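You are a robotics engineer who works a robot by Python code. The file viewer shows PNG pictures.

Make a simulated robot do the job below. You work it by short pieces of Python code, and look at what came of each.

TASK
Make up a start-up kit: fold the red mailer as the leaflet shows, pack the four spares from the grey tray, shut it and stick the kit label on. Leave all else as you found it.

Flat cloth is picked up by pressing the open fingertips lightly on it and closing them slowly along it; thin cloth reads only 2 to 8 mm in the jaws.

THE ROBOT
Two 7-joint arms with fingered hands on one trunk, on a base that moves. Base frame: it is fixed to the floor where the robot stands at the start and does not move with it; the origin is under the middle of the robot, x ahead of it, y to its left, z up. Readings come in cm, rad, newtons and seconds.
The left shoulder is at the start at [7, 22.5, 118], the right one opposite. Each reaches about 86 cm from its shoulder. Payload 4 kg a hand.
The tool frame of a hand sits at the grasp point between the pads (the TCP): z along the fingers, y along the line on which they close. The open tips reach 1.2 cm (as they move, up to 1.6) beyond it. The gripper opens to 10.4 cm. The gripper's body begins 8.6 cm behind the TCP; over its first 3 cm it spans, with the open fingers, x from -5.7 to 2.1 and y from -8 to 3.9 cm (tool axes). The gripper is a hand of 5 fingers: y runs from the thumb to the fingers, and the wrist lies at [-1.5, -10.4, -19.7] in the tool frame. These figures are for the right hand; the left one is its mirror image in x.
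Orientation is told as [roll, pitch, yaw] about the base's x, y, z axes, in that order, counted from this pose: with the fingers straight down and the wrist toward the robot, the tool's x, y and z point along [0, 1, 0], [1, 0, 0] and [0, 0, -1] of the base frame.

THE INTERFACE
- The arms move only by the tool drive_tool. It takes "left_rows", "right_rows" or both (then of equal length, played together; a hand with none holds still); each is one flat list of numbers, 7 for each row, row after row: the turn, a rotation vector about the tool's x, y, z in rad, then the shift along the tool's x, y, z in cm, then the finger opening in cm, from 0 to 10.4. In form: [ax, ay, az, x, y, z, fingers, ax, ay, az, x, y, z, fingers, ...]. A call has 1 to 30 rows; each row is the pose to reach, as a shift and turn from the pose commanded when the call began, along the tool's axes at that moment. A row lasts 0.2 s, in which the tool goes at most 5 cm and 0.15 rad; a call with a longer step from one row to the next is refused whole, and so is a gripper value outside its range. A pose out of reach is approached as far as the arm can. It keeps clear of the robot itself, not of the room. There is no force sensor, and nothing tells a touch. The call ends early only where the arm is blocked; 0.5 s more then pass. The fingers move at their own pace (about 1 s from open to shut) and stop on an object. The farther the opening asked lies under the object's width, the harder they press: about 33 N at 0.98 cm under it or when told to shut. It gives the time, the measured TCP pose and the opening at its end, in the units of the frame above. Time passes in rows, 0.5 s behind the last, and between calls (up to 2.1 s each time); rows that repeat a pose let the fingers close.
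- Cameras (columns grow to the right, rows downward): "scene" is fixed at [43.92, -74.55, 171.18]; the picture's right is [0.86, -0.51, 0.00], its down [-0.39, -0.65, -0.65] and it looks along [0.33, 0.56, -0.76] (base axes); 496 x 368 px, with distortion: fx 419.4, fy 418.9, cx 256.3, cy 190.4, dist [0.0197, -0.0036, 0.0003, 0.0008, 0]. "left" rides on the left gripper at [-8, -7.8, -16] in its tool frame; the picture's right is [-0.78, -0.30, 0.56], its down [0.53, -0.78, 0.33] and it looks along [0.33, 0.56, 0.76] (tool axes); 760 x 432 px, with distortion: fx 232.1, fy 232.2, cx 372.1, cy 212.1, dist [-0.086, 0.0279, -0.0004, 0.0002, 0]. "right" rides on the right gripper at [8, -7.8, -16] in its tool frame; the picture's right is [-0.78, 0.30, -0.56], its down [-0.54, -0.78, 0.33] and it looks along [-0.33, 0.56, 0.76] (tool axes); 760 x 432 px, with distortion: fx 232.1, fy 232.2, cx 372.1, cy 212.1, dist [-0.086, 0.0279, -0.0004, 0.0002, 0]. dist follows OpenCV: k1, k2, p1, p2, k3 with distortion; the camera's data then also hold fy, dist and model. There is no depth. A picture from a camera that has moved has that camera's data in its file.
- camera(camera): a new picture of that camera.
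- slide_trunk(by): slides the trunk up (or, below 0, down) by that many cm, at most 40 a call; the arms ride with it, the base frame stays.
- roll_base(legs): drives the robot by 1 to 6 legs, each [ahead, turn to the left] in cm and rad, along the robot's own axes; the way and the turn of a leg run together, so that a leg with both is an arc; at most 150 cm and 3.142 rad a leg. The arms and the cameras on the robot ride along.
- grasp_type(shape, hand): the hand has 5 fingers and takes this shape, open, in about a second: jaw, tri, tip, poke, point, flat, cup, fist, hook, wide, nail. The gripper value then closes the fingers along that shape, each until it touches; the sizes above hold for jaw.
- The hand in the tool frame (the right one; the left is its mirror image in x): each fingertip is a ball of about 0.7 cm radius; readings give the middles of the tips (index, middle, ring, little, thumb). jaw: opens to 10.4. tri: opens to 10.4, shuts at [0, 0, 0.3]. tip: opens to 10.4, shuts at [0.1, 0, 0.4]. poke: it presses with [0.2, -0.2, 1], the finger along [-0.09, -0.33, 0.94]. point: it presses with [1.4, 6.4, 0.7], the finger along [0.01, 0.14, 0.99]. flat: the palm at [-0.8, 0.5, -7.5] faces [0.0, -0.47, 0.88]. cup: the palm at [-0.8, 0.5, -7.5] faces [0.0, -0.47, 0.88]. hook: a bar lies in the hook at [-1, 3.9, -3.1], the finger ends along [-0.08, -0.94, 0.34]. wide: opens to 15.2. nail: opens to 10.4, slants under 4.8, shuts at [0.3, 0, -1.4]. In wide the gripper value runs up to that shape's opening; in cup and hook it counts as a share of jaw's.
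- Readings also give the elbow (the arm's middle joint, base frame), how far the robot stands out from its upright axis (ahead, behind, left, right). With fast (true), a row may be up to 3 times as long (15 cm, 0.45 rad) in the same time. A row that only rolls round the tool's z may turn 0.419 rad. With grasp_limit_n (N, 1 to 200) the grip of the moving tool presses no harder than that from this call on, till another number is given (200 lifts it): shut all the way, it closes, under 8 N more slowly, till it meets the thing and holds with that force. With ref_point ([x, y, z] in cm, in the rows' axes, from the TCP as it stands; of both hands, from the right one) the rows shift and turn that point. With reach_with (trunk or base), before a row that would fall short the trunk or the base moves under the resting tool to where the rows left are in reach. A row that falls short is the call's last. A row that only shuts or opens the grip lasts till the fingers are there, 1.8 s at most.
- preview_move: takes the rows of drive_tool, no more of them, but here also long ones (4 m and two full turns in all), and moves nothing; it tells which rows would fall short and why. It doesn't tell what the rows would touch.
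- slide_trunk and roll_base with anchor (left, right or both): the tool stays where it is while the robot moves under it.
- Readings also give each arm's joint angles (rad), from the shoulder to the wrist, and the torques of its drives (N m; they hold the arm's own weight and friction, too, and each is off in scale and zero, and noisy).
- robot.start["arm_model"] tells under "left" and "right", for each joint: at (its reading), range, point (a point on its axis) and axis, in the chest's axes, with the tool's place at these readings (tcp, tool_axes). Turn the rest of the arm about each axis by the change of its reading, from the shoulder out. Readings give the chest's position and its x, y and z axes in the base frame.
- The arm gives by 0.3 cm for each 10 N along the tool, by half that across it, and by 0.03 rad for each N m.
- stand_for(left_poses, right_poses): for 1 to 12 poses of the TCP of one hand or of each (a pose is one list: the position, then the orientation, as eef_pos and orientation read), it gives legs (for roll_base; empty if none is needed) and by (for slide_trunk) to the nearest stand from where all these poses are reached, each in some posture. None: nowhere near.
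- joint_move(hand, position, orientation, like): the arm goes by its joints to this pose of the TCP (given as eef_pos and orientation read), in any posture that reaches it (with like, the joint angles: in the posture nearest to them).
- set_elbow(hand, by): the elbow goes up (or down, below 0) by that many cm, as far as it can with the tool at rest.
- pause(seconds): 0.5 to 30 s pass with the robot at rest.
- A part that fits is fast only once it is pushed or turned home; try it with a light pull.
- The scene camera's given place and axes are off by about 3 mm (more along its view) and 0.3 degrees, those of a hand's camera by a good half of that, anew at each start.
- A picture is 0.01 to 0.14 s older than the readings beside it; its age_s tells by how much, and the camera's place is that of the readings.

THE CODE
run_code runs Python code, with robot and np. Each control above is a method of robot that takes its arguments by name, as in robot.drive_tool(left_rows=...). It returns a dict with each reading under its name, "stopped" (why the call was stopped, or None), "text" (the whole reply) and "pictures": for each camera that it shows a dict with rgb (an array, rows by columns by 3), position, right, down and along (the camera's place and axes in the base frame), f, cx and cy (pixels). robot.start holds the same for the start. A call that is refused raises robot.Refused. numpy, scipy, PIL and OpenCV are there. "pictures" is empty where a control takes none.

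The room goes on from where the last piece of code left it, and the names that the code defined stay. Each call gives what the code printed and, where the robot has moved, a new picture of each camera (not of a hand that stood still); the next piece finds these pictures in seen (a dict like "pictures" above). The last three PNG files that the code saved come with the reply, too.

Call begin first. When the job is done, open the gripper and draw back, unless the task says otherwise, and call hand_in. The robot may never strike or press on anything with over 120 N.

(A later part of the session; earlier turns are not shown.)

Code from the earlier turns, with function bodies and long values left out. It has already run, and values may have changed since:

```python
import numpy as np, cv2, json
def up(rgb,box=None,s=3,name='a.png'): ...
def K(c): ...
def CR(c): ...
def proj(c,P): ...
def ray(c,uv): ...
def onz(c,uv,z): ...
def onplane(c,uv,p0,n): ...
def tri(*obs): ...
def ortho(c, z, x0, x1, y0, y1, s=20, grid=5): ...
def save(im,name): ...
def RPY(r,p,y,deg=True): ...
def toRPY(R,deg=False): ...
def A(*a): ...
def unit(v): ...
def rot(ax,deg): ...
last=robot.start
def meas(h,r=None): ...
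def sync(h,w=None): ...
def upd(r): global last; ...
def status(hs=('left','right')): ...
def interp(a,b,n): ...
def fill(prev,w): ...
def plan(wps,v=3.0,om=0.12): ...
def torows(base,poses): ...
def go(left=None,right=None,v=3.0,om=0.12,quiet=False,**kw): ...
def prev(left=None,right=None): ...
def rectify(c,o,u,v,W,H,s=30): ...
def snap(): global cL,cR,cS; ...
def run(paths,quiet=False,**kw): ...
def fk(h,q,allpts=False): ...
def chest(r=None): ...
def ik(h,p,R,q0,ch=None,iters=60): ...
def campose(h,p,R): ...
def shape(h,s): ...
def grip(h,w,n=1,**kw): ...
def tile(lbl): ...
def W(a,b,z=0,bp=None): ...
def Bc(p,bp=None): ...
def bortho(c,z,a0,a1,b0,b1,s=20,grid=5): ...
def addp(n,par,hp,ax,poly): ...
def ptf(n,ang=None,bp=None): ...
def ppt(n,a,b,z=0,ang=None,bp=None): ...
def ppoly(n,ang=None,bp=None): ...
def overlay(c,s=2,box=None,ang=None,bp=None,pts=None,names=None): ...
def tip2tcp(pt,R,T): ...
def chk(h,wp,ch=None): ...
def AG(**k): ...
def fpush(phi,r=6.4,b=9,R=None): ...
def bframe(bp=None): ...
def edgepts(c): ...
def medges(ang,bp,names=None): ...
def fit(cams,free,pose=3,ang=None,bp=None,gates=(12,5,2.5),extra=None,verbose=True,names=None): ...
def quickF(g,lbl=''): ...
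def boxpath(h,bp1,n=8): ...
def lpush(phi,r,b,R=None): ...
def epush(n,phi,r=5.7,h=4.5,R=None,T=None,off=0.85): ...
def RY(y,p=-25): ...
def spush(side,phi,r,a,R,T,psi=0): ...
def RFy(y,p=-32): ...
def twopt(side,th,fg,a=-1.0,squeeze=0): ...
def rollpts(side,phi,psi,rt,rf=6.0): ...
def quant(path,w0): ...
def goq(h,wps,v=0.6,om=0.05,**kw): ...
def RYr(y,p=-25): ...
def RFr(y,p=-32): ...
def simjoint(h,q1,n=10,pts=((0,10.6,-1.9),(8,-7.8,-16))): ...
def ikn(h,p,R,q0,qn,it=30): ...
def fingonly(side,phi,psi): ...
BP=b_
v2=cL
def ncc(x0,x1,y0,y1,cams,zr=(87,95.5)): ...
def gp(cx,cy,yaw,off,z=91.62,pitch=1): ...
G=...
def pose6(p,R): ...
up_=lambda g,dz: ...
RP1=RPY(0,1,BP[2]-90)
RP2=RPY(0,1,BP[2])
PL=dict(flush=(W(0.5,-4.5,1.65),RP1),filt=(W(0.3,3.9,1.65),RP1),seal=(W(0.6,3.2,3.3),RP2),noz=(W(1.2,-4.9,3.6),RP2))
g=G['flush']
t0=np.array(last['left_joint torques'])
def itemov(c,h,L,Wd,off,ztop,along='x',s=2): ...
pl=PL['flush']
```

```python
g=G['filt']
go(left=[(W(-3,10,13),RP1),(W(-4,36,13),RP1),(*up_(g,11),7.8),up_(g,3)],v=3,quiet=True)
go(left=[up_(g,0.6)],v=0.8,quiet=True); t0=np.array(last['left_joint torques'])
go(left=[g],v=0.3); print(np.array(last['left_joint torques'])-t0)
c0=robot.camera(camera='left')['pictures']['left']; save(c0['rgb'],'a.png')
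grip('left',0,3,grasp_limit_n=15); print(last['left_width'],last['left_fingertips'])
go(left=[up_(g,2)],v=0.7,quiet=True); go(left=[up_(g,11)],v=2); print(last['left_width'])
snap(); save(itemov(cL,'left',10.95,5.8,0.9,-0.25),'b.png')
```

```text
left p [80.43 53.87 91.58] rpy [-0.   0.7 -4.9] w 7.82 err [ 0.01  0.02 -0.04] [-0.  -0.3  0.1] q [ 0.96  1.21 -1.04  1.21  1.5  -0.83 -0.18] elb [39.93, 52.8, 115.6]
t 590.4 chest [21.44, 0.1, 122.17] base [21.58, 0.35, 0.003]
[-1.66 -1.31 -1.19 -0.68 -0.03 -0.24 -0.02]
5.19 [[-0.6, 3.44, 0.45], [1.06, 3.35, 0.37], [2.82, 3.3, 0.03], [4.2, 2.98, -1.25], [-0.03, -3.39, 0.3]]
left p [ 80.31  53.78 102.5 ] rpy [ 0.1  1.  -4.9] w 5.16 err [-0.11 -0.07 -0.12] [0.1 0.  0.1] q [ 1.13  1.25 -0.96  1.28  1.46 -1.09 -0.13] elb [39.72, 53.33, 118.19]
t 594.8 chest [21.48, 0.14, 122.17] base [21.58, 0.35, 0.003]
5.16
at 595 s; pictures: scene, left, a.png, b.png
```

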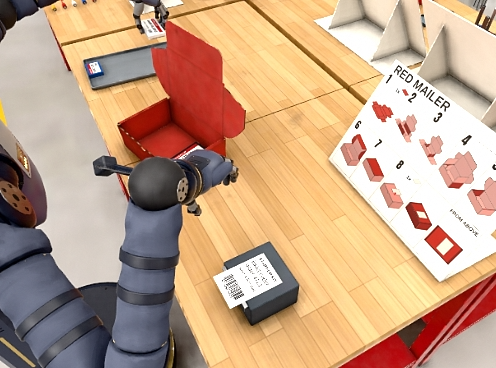

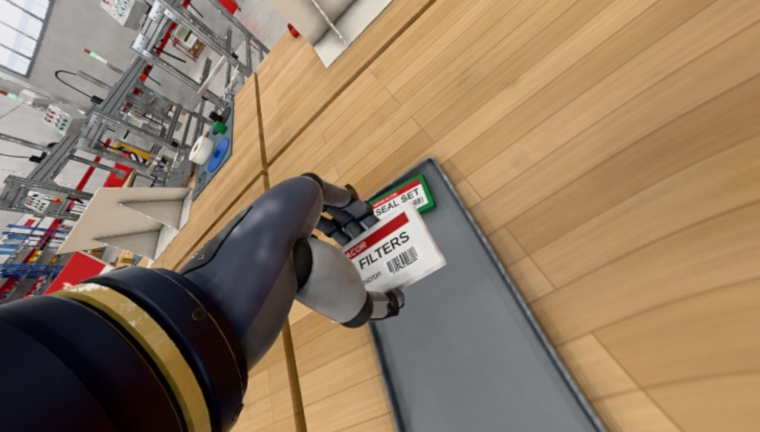

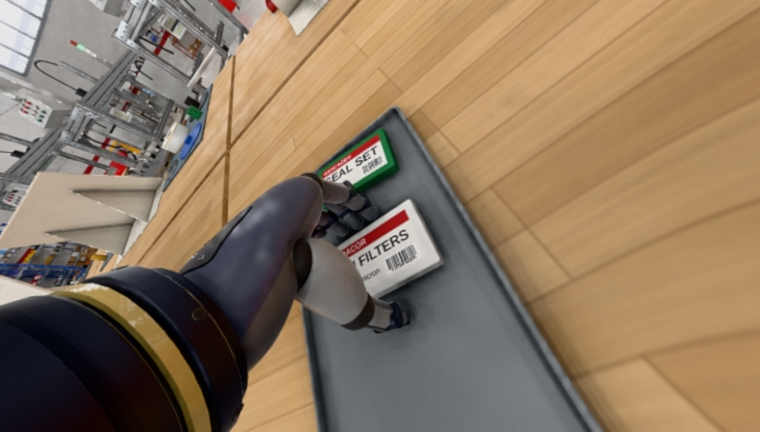

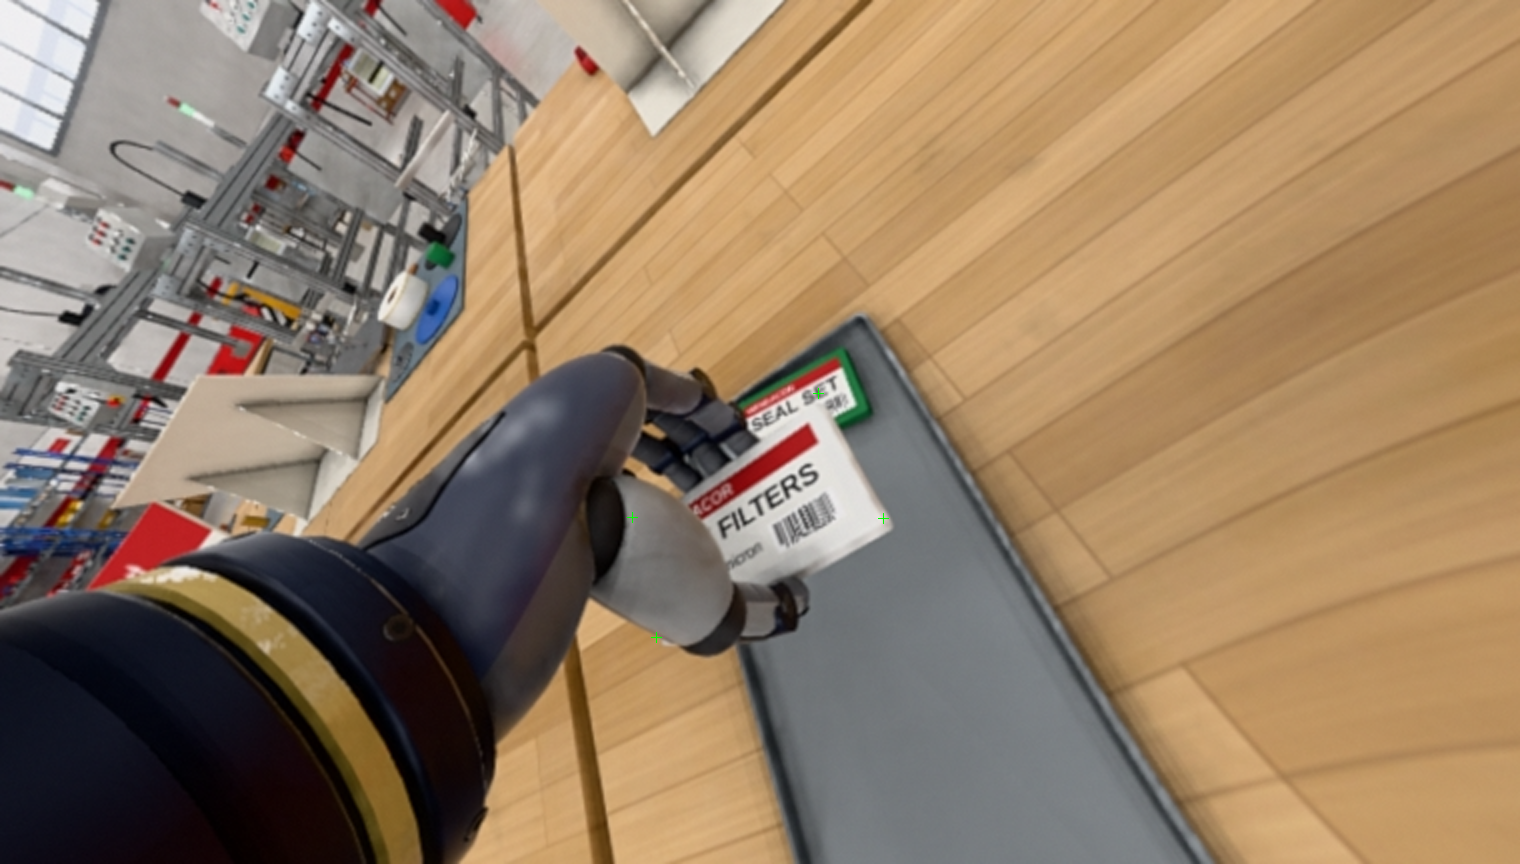

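```python
pl=PL['filt']
go(left=[(A(66,50,103),RP1),(W(-4,36,13),RP1),(W(-3,12,13),RP1),up_(pl,10.5)],v=2.5,quiet=True); print(last['left_width'])
go(left=[up_(pl,1.0)],v=1.5,quiet=True)
go(left=[pl],v=0.4)
grip('left',7.0,3)
go(left=[up_(pl,11)],v=1.5,quiet=True)
snap(); save(overlay(cL,2),'a.png')
```

```text
5.11
left p [65.89 12.38 91.5 ] rpy [  0.    0.8 -74.5] w 5.11 err [ 0.04  0.1  -0.15] [-0.2 -0.1  0.4] q [ 0.89  0.9  -1.08  2.01  1.38 -1.08 -0.36] elb [46.22, 47.13, 108.55]
t 605.1 chest [21.49, 0.02, 121.97] base [21.58, 0.35, 0.003]
at 609 s; pictures: scene, left, a.png
```

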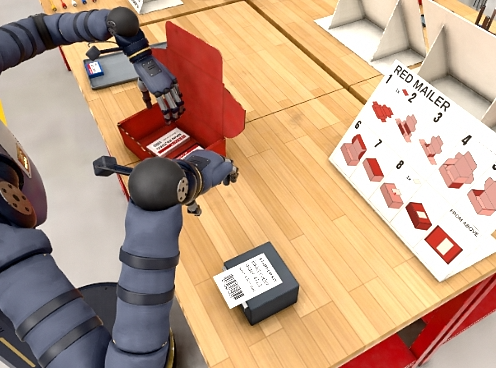

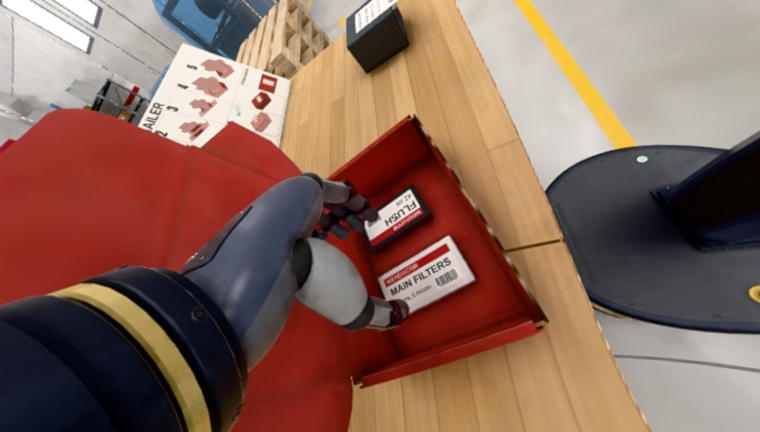

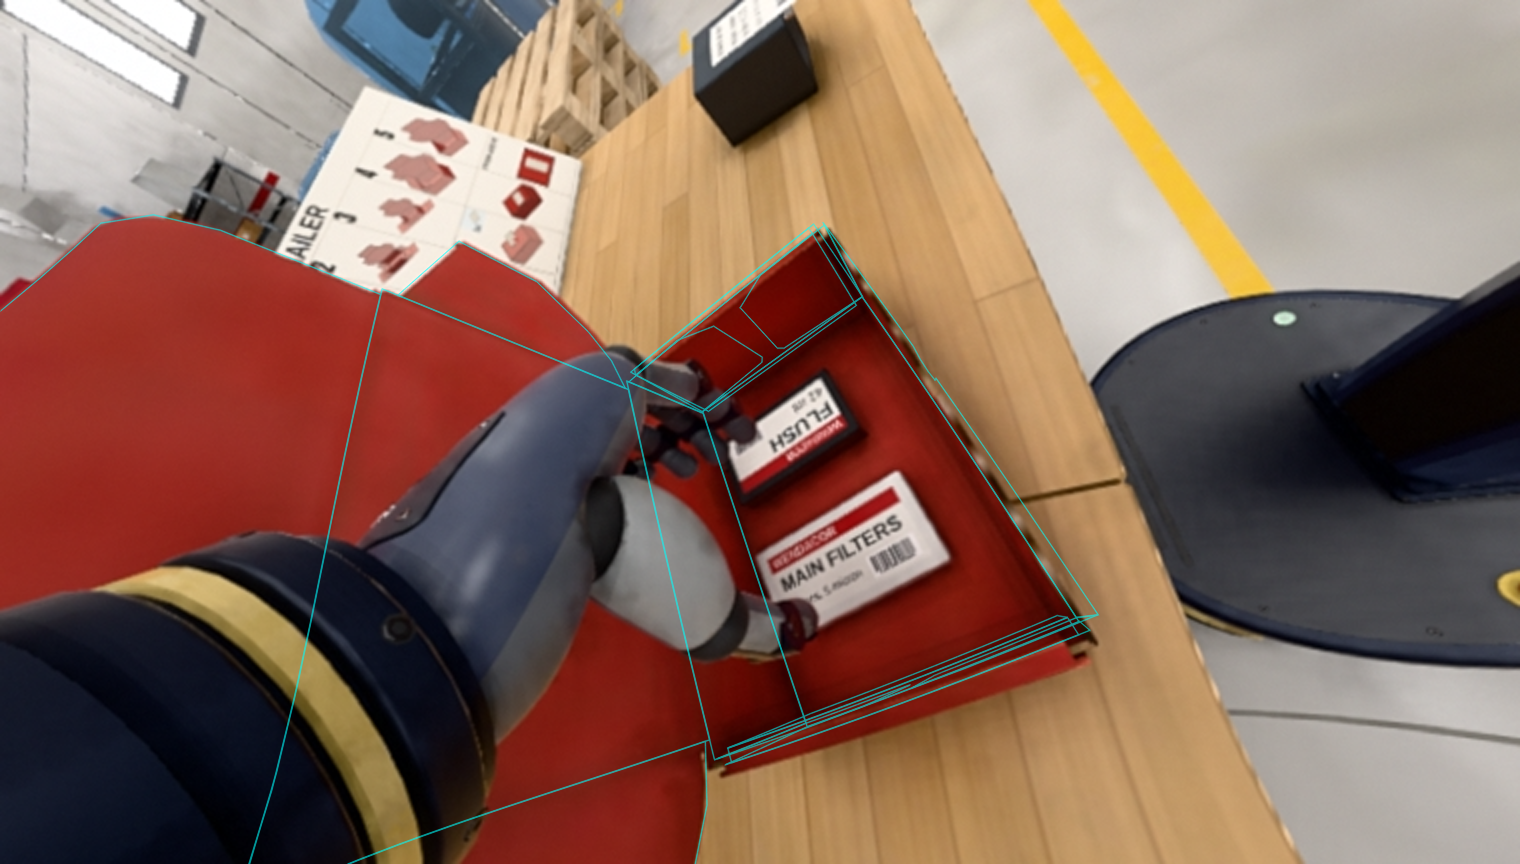

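```python
g=G['seal']
go(left=[(W(-3,12,13),RP1),(W(-4,36,13),RP1),(A(76,56,104),RPY(0,0,0),10.4)],v=3,quiet=True)
go(left=[(A(84,58,103),RPY(0,0,40))])
r=prev(left=[up_(g,9),g])
chk('left',[up_(g,9),g])
```

```text
left p [ 83.91  58.   102.78] rpy [ 0.   0.1 40.2] w 9.8 err [-0.09  0.   -0.22] [-0.   0.   0.2] q [ 1.14  1.06 -0.84  1.18  0.83 -1.31  0.71] elb [44.67, 50.63, 115.8]
t 616.0 chest [21.41, 0.04, 121.79] base [21.58, 0.35, 0.003]
every row is in reach
left fingertips at the last pose, as now bent (base frame): [[93.0, 57.5, 90.9], [91.4, 58.4, 90.9], [89.7, 58.8, 91.3], [88.3, 58.5, 93.1], [90.2, 46.5, 91.4]]
left [ 1.39  0.53 -0.95  0.52  0.43 -1.5   1.26] 0.0 0.0 elb [ 57.3  38.  117.8] wr [ 87.9  42.7 120.5]
left [ 1.29  0.46 -0.95  0.36  0.42 -1.31  1.31] 0.01 0.0 elb [ 57.7  35.9 114.6] wr [ 87.9  42.7 111.5]
at 616 s; pictures: scene, left
```

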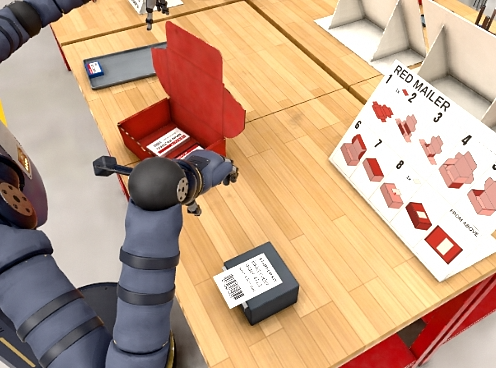

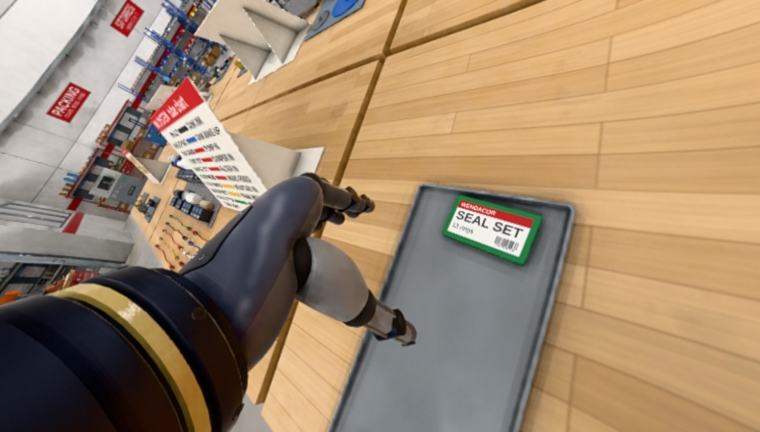

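```python
snap(); v3=cL
go(left=[up_(g,7)],v=2)
print(last['left_width'],last['left_fingertips'])
snap(); v4=cL
print(ncc(88,92,49,55,[v3,v4]),ncc(88,92,49,55,[v3,v2]),ncc(88,92,49,55,[v4,v2]),ncc(97,104,46,58,[v4,v2]))
save(np.hstack([ortho(v3,91.7,84,97,43,61,38,1),ortho(v4,91.7,84,97,43,61,38,1)]),'a.png')
```

```text
left p [91.21 52.44 98.45] rpy [-0.2  0.9 79. ] w 9.8 err [-0.13  0.13 -0.17] [ 0.  -0.2  0.2] q [ 1.35  0.54 -0.94  0.53  0.43 -1.48  1.29] elb [57.33, 38.0, 116.76]
t 617.7 chest [21.36, 0.06, 121.82] base [21.58, 0.35, 0.003]
9.8 [[-0.52, 5.41, 0.31], [1.13, 5.89, 0.33], [2.81, 5.95, -0.11], [4.22, 5.38, -1.74], [0.0, -5.95, 0.11]]
(0.91, 91.3) (0.98, 91.5) (0.869, 91.4) (0.961, 89.8)
at 618 s; pictures: scene, left, a.png
```

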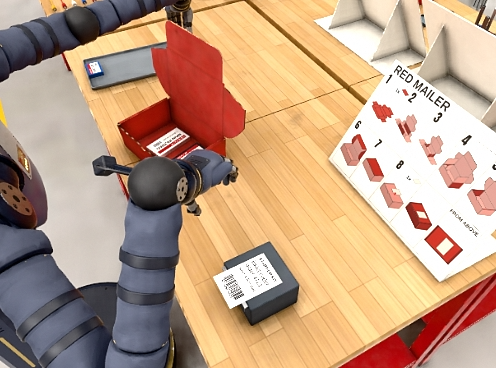

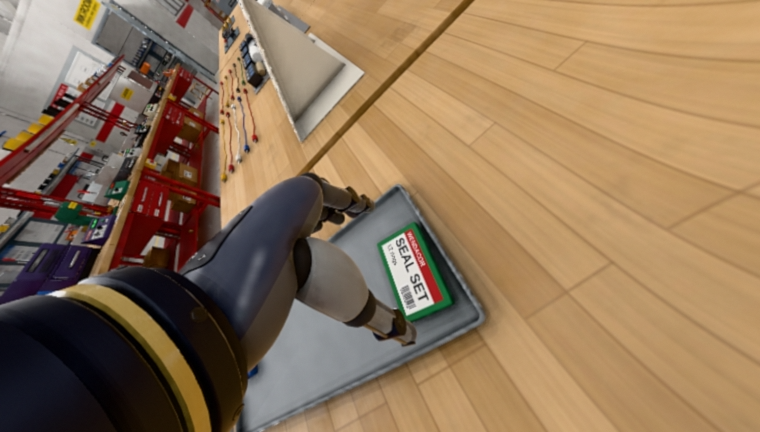

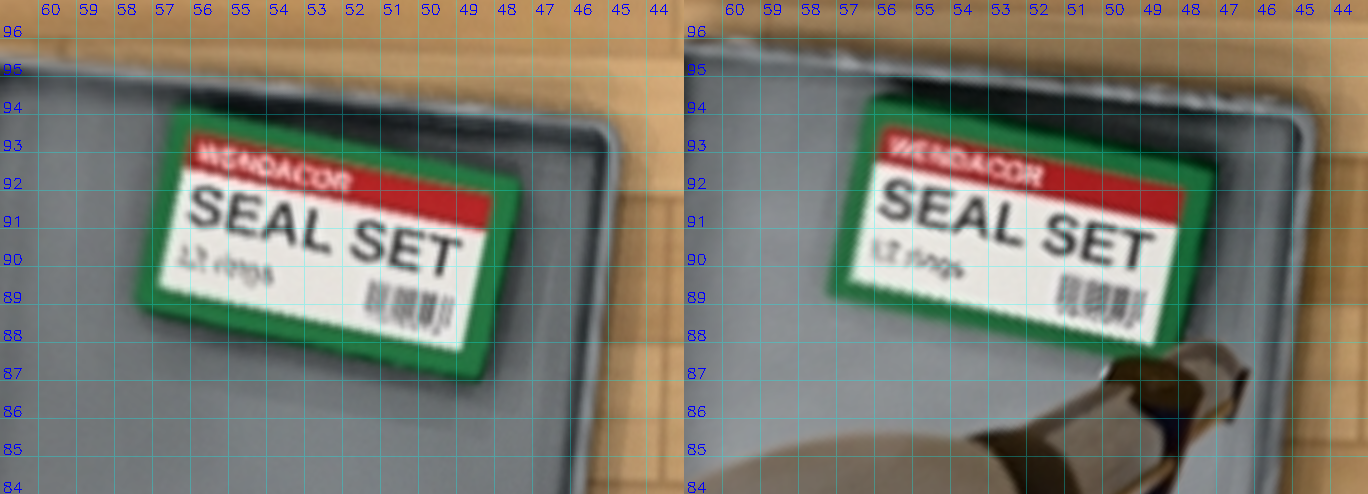

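```python
Rg=RPY(0,-1.2,78.6); g=(A(90.7,52.3,91.5)-Rg[:,0]*0.6+Rg[:,1]*0.25+A(0.1,-0.1,0),Rg)
go(left=[up_(g,2.5)],v=1.5); t0=np.array(last['left_joint torques'])
go(left=[up_(g,0.9)],v=0.5); print(np.array(last['left_joint torques'])-t0)
go(left=[g],v=0.3); print(np.array(last['left_joint torques'])-t0, last['left_fingertips'])
snap(); up(cL['rgb'],(280,130,520,380),4,'a.png')
```

```text
left p [91.39 52.2  93.81] rpy [-0.3 -1.1 78.6] w 9.8 err [-0.05 -0.13 -0.2 ] [-0.2 -0.3  0. ] q [ 1.28  0.52 -0.95  0.51  0.39 -1.39  1.34] elb [57.04, 37.41, 114.29]
t 619.1 chest [21.42, 0.01, 121.72] base [21.58, 0.35, 0.003]
left p [91.42 52.35 92.17] rpy [-0.3 -1.1 78.6] w 9.8 err [-0.02  0.02 -0.24] [-0.2 -0.3  0. ] q [ 1.27  0.49 -0.94  0.45  0.38 -1.34  1.35] elb [57.13, 36.92, 114.32]
t 620.2 chest [21.44, 0.02, 121.72] base [21.58, 0.35, 0.003]
[-0.92  0.46 -0.34 -0.15 -0.09 -0.02  0.02]
left p [91.47 52.39 91.44] rpy [-0.2 -1.3 78.6] w 9.8 err [ 0.03  0.06 -0.07] [ 0.  -0.2 -0.1] q [ 1.26  0.48 -0.94  0.43  0.38 -1.32  1.35] elb [57.39, 36.37, 113.67]
t 621.3 chest [21.38, 0.0, 121.73] base [21.58, 0.35, 0.003]
[-2.7  -0.16 -0.47 -0.82  0.41 -0.27  0.03] [[-0.52, 5.41, 0.31], [1.13, 6.04, 0.43], [2.81, 5.95, -0.11], [4.22, 5.38, -1.74], [0.01, -6.12, 0.21]]
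at 621 s; pictures: scene, left, a.png
```

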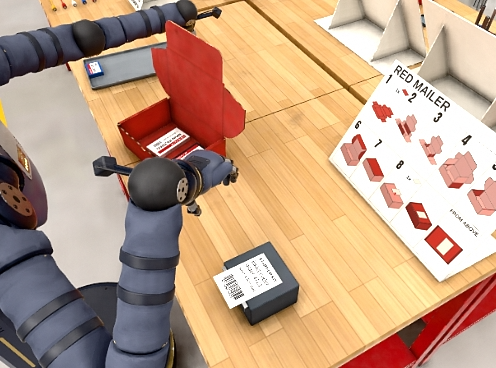

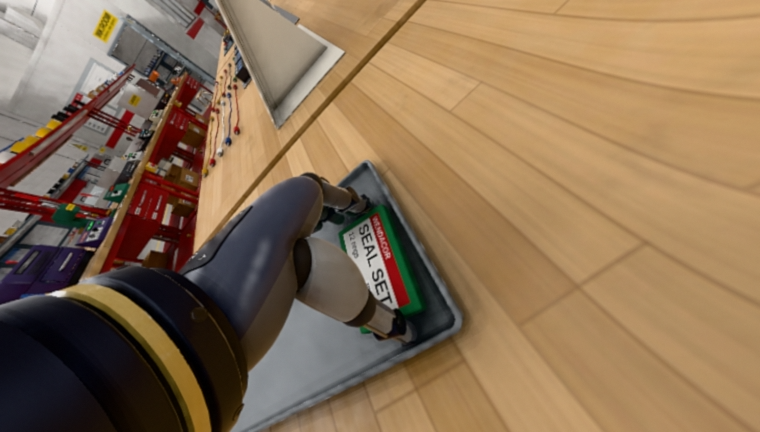

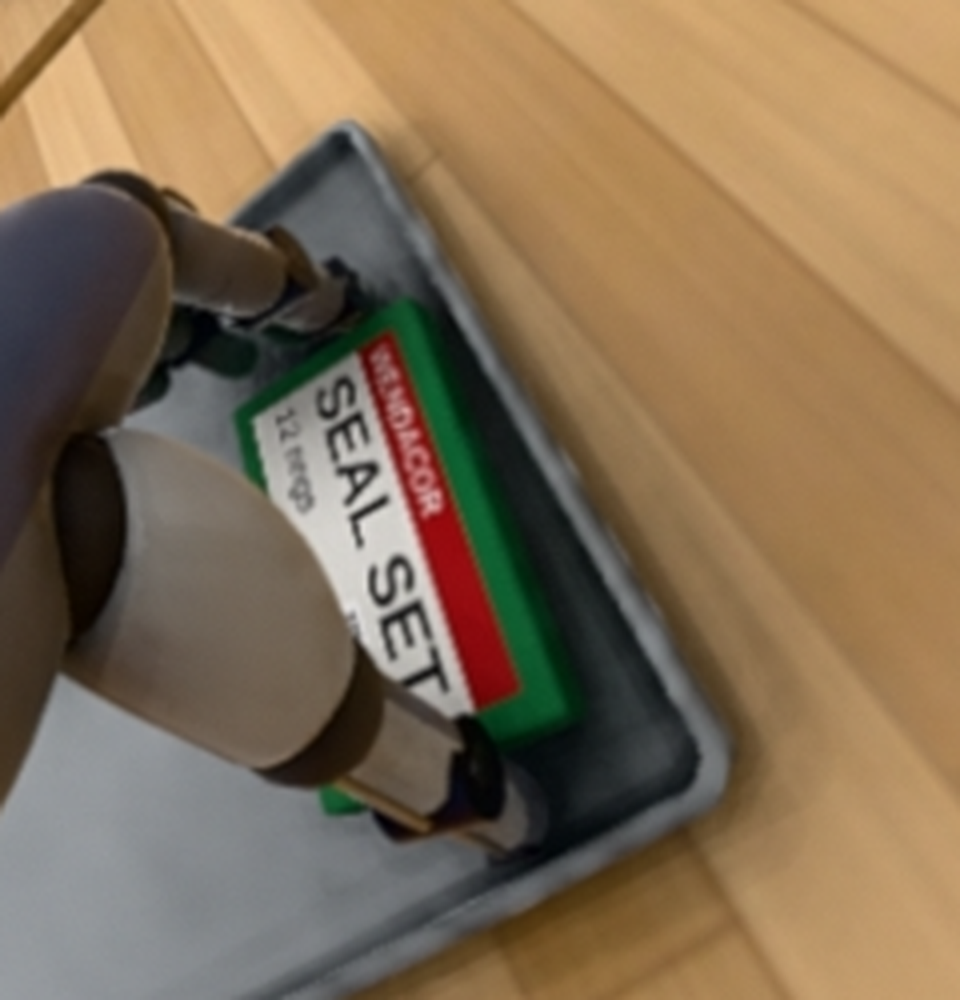

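```python
grip('left',0,3,grasp_limit_n=15); print(last['left_width'],last['left_fingertips'])
go(left=[(g[0]+A(-0.2,0,0.8),g[1]),(g[0]+A(-0.5,0,3),g[1])],v=0.5); print(last['left_width'],last['left_fingertips'])
snap(); up(cL['rgb'],(280,130,520,380),4,'a.png')
```

```text
9.27 [[-0.52, 5.41, 0.31], [1.07, 5.09, 0.36], [2.69, 5.19, 0.06], [4.21, 4.06, -1.14], [0.09, -5.66, 0.15]]
left p [90.84 52.36 94.09] rpy [-0.2 -1.1 78.6] w 9.15 err [-0.1   0.03 -0.42] [-0.2 -0.2  0. ] q [ 1.25  0.54 -0.93  0.56  0.38 -1.41  1.35] elb [56.67, 37.83, 114.75]
t 624.3 chest [21.56, 0.02, 122.29] base [21.58, 0.35, 0.003]
9.15 [[-0.6, 5.27, 0.4], [1.05, 5.19, 0.37], [2.75, 5.24, 0.06], [4.21, 4.79, -1.5], [0.06, -5.26, 0.28]]
at 624 s; pictures: scene, left, a.png
```

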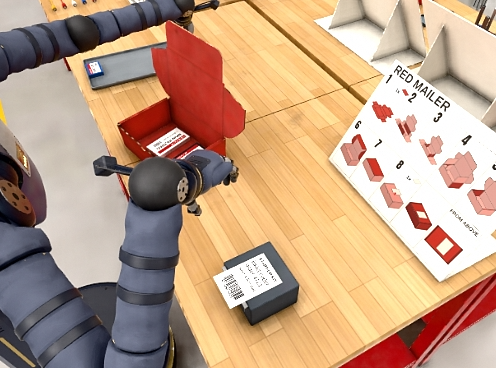

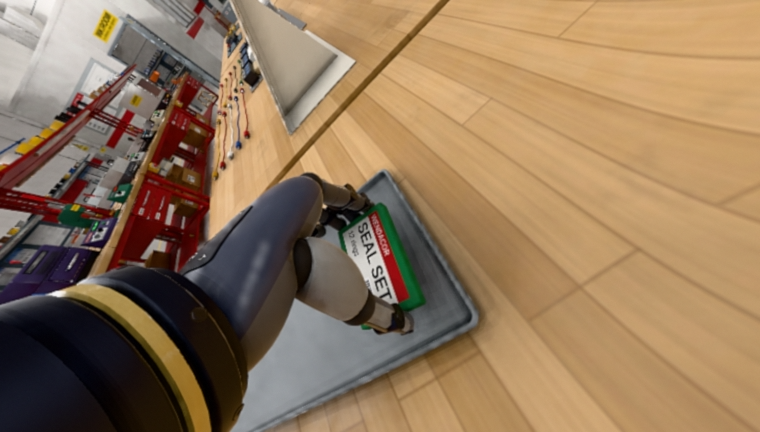

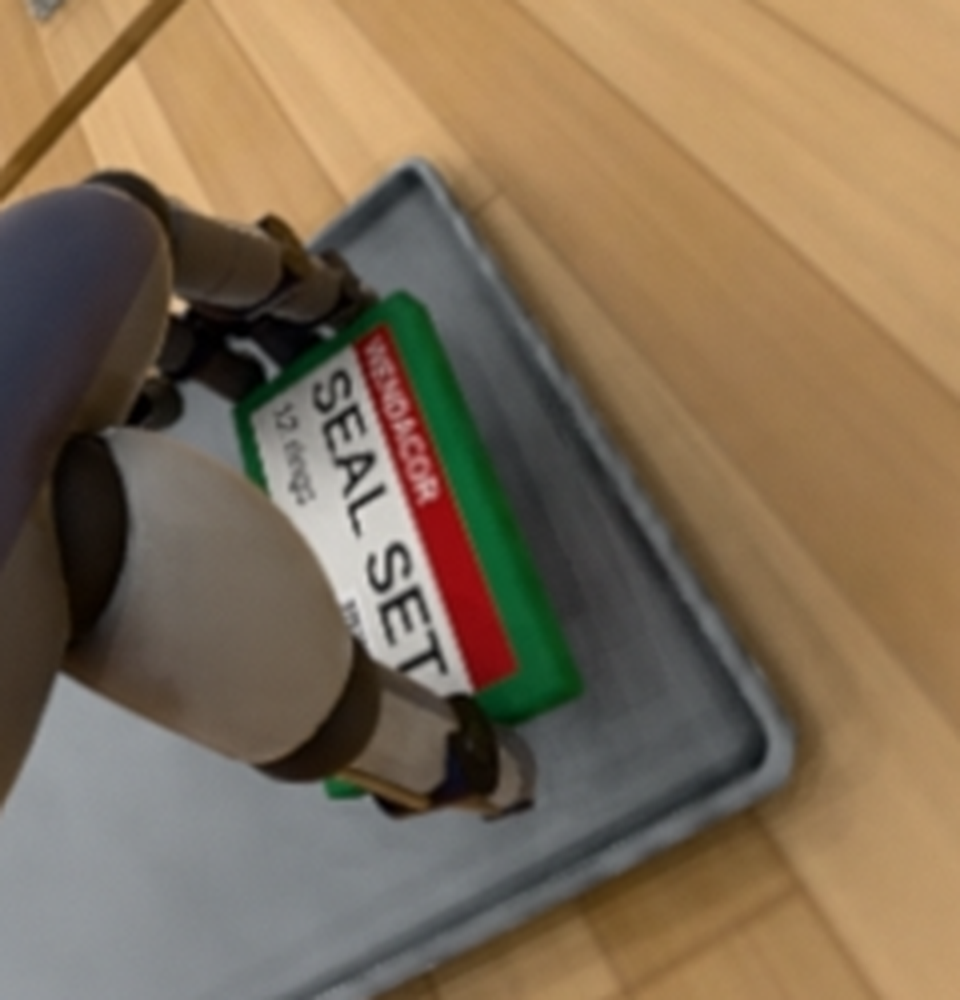

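```python
RP2=RPY(0,-1.2,BP[2]); pl=(W(0.6,3.3,3.05),RP2)
path=[(A(88,54,102),Rg),(A(78,56,103),RPY(0,-1,20)),(A(64,44,103),RPY(0,-1,-40)),(W(-4,24,12.5),RPY(0,-1,-45)),(W(-2,8,12),RPY(0,-1,-25)),(W(0.6,3.3,11.5),RP2)]
r=prev(left=path+[pl])
assert 'every row' in r['text']
go(left=path,v=2.2,om=0.09); print(last['left_width'])
go(left=[up_(pl,1.0)],v=1.5,quiet=True); t0=np.array(last['left_joint torques'])
go(left=[pl],v=0.3); print(np.array(last['left_joint torques'])-t0)
snap(); save(overlay(cL,2),'a.png')
```

```text
every row is in reach
left fingertips at the last pose, as now bent (base frame): [[71.6, 12.6, 92.5], [71.1, 14.2, 92.5], [70.6, 15.9, 92.9], [69.8, 17.1, 94.4], [61.3, 10.4, 92.4]]
left p [ 66.34  11.6  101.3 ] rpy [-0.1 -1.1 15. ] w 9.14 err [ 0.05 -0.18 -0.2 ] [-0.1  0.  -0.2] q [ 1.18  0.61 -1.21  2.31  0.71 -1.99  1.61] elb [54.3, 39.96, 112.14]
t 635.7 chest [21.43, -0.02, 121.88] base [21.58, 0.35, 0.003]
9.14
left p [66.29 11.61 92.91] rpy [ 0.  -1.3 14.9] w 9.26 err [-0.   -0.17 -0.14] [ 0.  -0.1 -0.2] q [ 1.16  0.67 -1.49  2.26  0.55 -1.78  1.73] elb [53.65, 41.6, 110.89]
t 638.3 chest [21.38, -0.01, 121.83] base [21.58, 0.35, 0.003]
[-0.66 -0.78 -0.31  0.2   0.13 -0.13  0.07]
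at 638 s; pictures: scene, left, a.png
```

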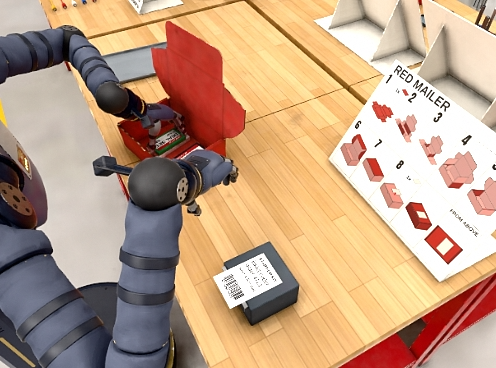

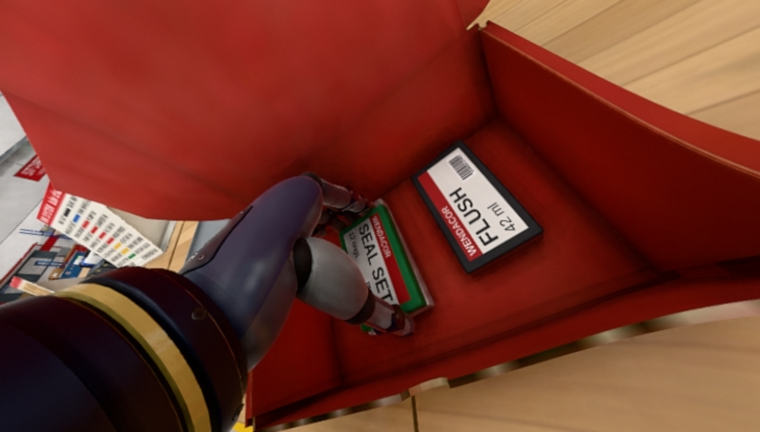

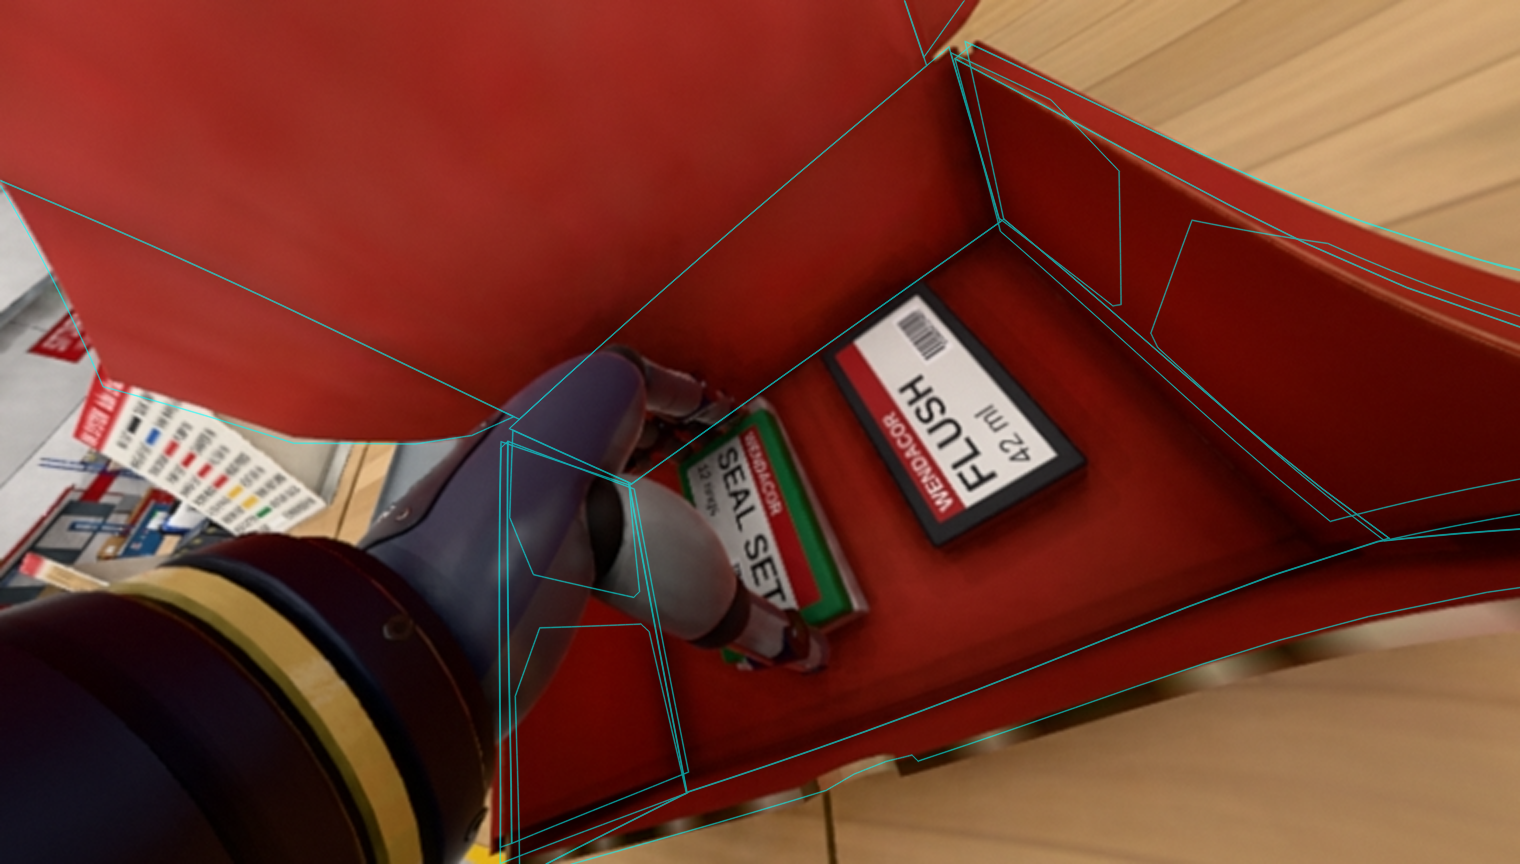

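```python
grip('left',10.4,3)
go(left=[up_(pl,2),(W(0,3.3,11.5),RP2)],v=1.2,quiet=True)
c0=robot.camera(camera='left')['pictures']['left']; save(c0['rgb'],'b.png')
g=gp(59.2,59.05,-93.5,0.3,z=91.55,pitch=-0.6)
path=[(W(-2,8,12.5),RPY(0,-1,-25)),(W(-4,24,13),RPY(0,-1,-50)),(A(60,46,103),RPY(0,-1,-80),9.0),up_(g,8),up_(g,2.5)]
r=prev(left=path+[g]); assert 'every row' in r['text']
go(left=path,v=2.5,quiet=True); t0=np.array(last['left_joint torques'])
go(left=[up_(g,0.8)],v=0.6,quiet=True)
go(left=[g],v=0.3); print(np.array(last['left_joint torques'])-t0, last['left_fingertips'])
snap(); up(cL['rgb'],(280,130,520,380),4,'a.png')
```

```text
every row is in reach
left fingertips at the last pose, as now bent (base frame): [[57.9, 53.3, 91.1], [59.6, 53.2, 91.0], [61.3, 52.9, 91.4], [62.8, 53.4, 93.2], [59.3, 65.0, 91.1]]
left p [58.91 58.93 91.5 ] rpy [  0.3  -0.7 -93.4] w 8.92 err [ 0.01 -0.14 -0.05] [-0.2 -0.3  0.1] q [ 1.1   1.41 -1.39  0.97  2.24 -1.64 -2.15] elb [35.34, 54.72, 119.42]
t 650.5 chest [21.4, -0.08, 122.39] base [21.58, 0.35, 0.003]
[-0.93 -1.22 -1.37 -0.39 -0.71  0.   -0.03] [[-0.69, 5.16, 0.4], [1.16, 5.09, 0.42], [2.79, 5.23, 0.04], [4.25, 4.9, -1.59], [-0.08, -5.29, 0.39]]
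at 650 s; pictures: scene, left, b.png, a.png
```

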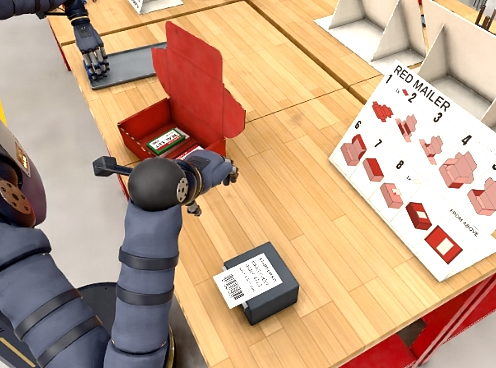

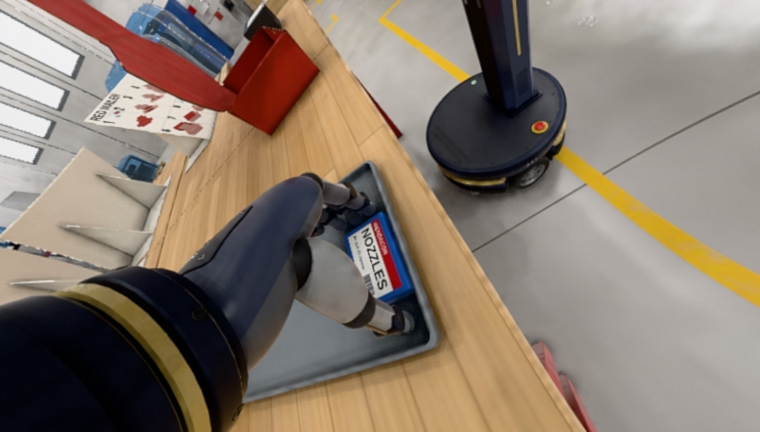

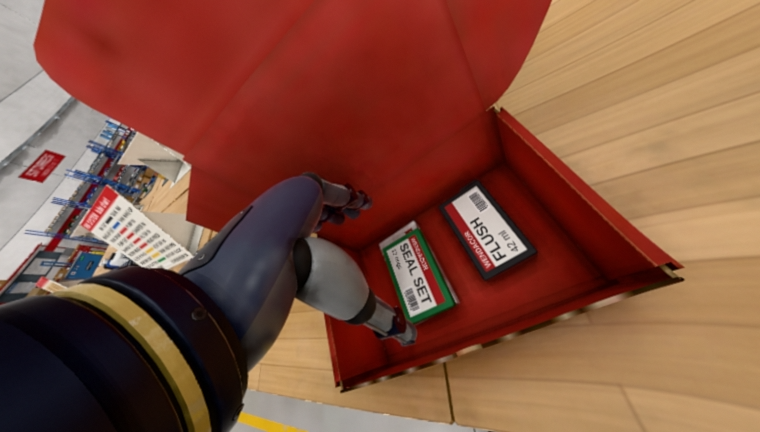

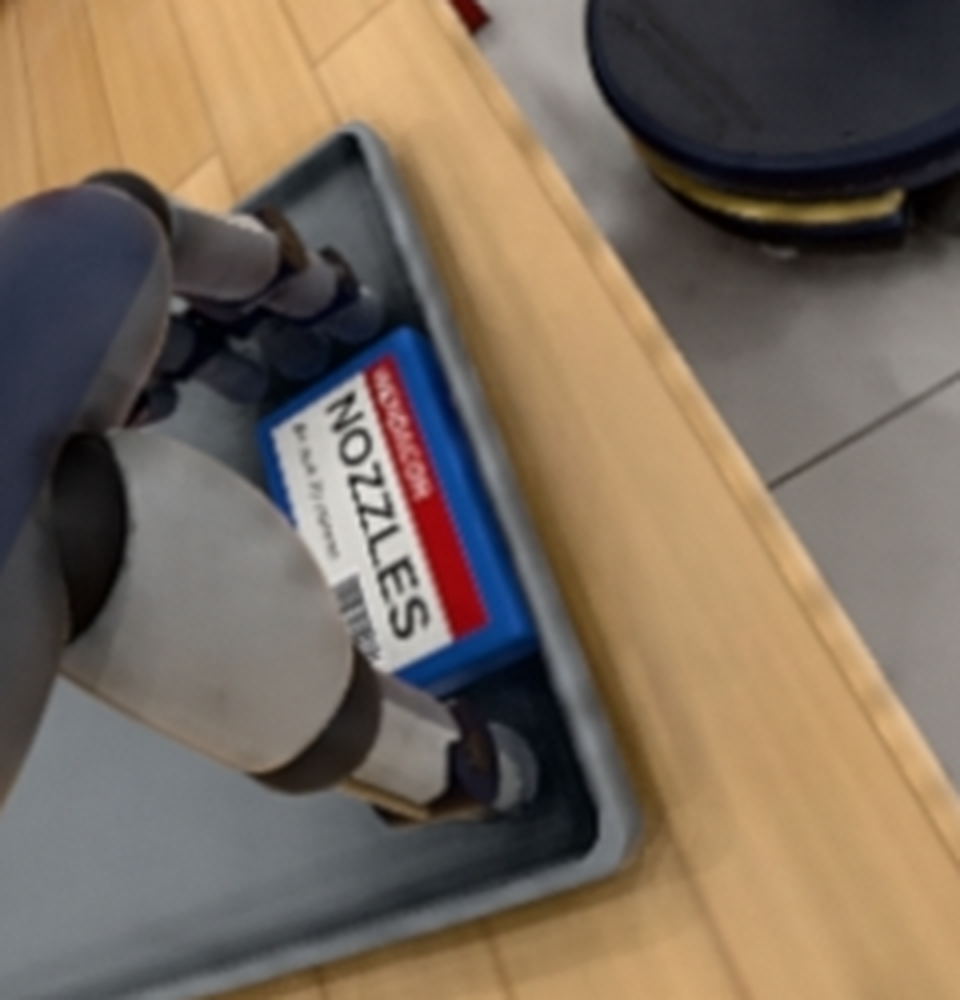

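```python
grip('left',0,3,grasp_limit_n=15); print(last['left_width'],last['left_fingertips'])
go(left=[(g[0]+A(0.3,0,0.8),g[1]),(g[0]+A(0.8,0,3),g[1])],v=0.5,quiet=True)
go(left=[(A(61,50,103),RPY(0,-0.6,-80))],v=2); print(last['left_width'])
c0=robot.camera(camera='left')['pictures']['left']; save(c0['rgb'],'b.png')
assert 6<last['left_width']<7.6
upd(robot.slide_trunk(by=7,anchor='left')); sync('left'); sync('right')
RP2=RPY(0,-0.6,BP[2]); pl=(W(1.3,-4.8,3.4),RP2)
path=[(W(-4,24,13),RPY(0,-1,-50)),(W(-2,2,12),RPY(0,-1,-25)),(W(1.3,-4.8,11.3),RP2)]
r=prev(left=path+[pl]); assert 'every row' in r['text']
go(left=path,v=2.2,om=0.09); print(last['left_width'])
go(left=[up_(pl,1.0)],v=1.5,quiet=True); t0=np.array(last['left_joint torques'])
go(left=[pl],v=0.3); print(np.array(last['left_joint torques'])-t0)
```

```text
6.85 [[-0.61, 4.07, 0.43], [1.08, 4.11, 0.42], [2.75, 4.04, -0.06], [4.23, 3.16, -1.24], [-0.03, -4.42, 0.33]]
left p [ 61.11  50.03 102.85] rpy [  0.1  -0.5 -80.1] w 6.66 err [ 0.11  0.03 -0.15] [ 0.1 -0.  -0.1] q [ 1.23  1.58 -1.23  1.48  2.23 -1.52 -1.52] elb [30.04, 55.7, 122.7]
t 655.3 chest [21.51, -0.02, 122.32] base [21.58, 0.35, 0.003]
6.66
every row is in reach
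left fingertips at the last pose, as now bent (base frame): [[73.3, 4.6, 93.2], [72.9, 6.3, 93.2], [72.5, 7.9, 93.6], [71.7, 9.2, 94.7], [65.3, 3.1, 93.2]]
left p [ 69.4    4.14 101.34] rpy [-0.2 -0.6 15.3] w 6.6 err [0.32 0.   0.04] [-0.2 -0.1  0.2] q [ 1.08  0.39 -1.34  2.04  0.5  -1.89  1.63] elb [56.05, 33.38, 115.01]
t 663.2 chest [21.37, 0.01, 129.35] base [21.58, 0.35, 0.003]
6.6
left p [69.41  4.1  93.53] rpy [-0.2 -0.6 15.2] w 6.6 err [ 0.33 -0.04  0.13] [-0.2 -0.1  0.1] q [ 0.97  0.4  -1.45  1.94  0.35 -1.74  1.66] elb [54.26, 33.57, 111.78]
t 665.6 chest [21.38, -0.01, 129.33] base [21.58, 0.35, 0.003]
[ 0.05  0.93 -0.42 -0.03  0.08  0.   -0.03]
at 666 s; pictures: scene, right, left, b.png
```

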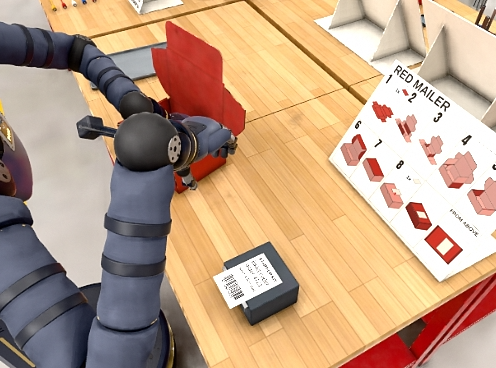

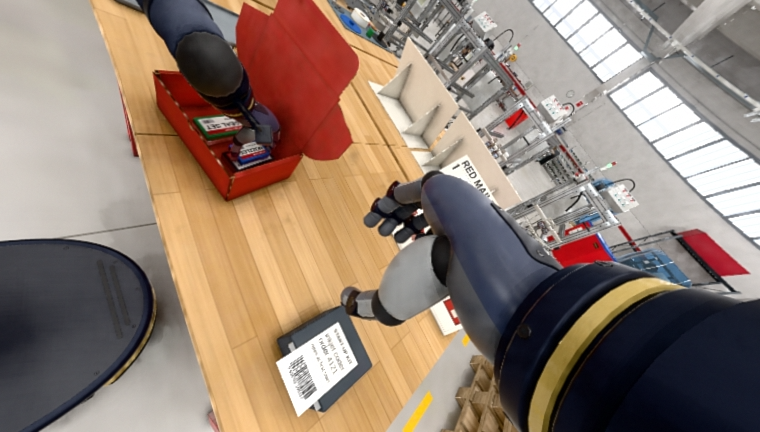

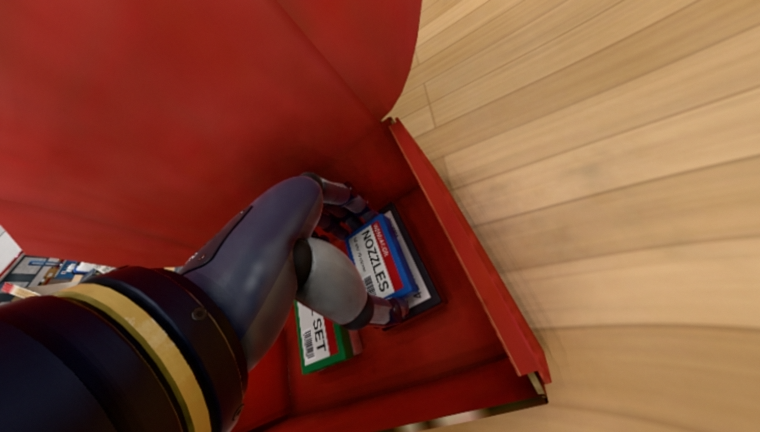

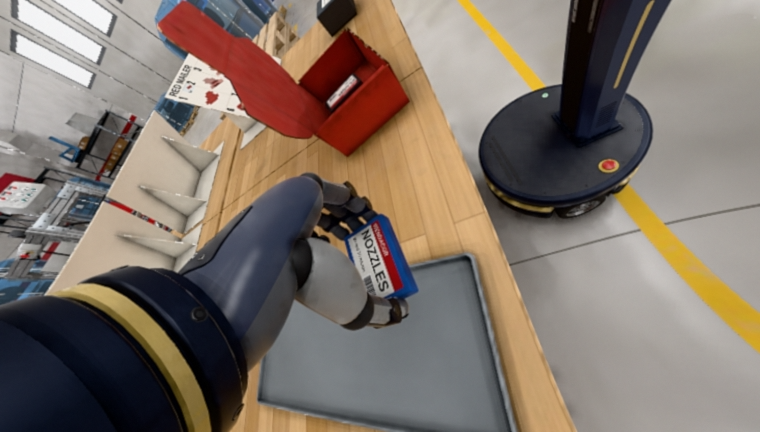

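```python
go(left=[up_(pl,-0.25)],v=0.3,quiet=True)
grip('left',8.4,3)
go(left=[up_(pl,2),(W(0,-4,11.5),RP2),(W(-3,6,13),RPY(0,-1,-35))],v=1.5,quiet=True)
snap()
a_,b_=fit([cS,cL,cR],['F','B','lid'],3,gates=(10,5,2.5))
save(overlay(cL,2,None,a_,b_),'a.png'); save(bortho(cL,2.2,-12,12,-16,16,35,2),'b.png')
```

```text
fit {'F': '88.8±0.4', 'B': '84.6±0.9', 'lid': '-0.3±1.3'} [66.49  8.83 13.67] n [255, 629, 560] rms 0.85
at 671 s; pictures: scene, left, a.png, b.png
```

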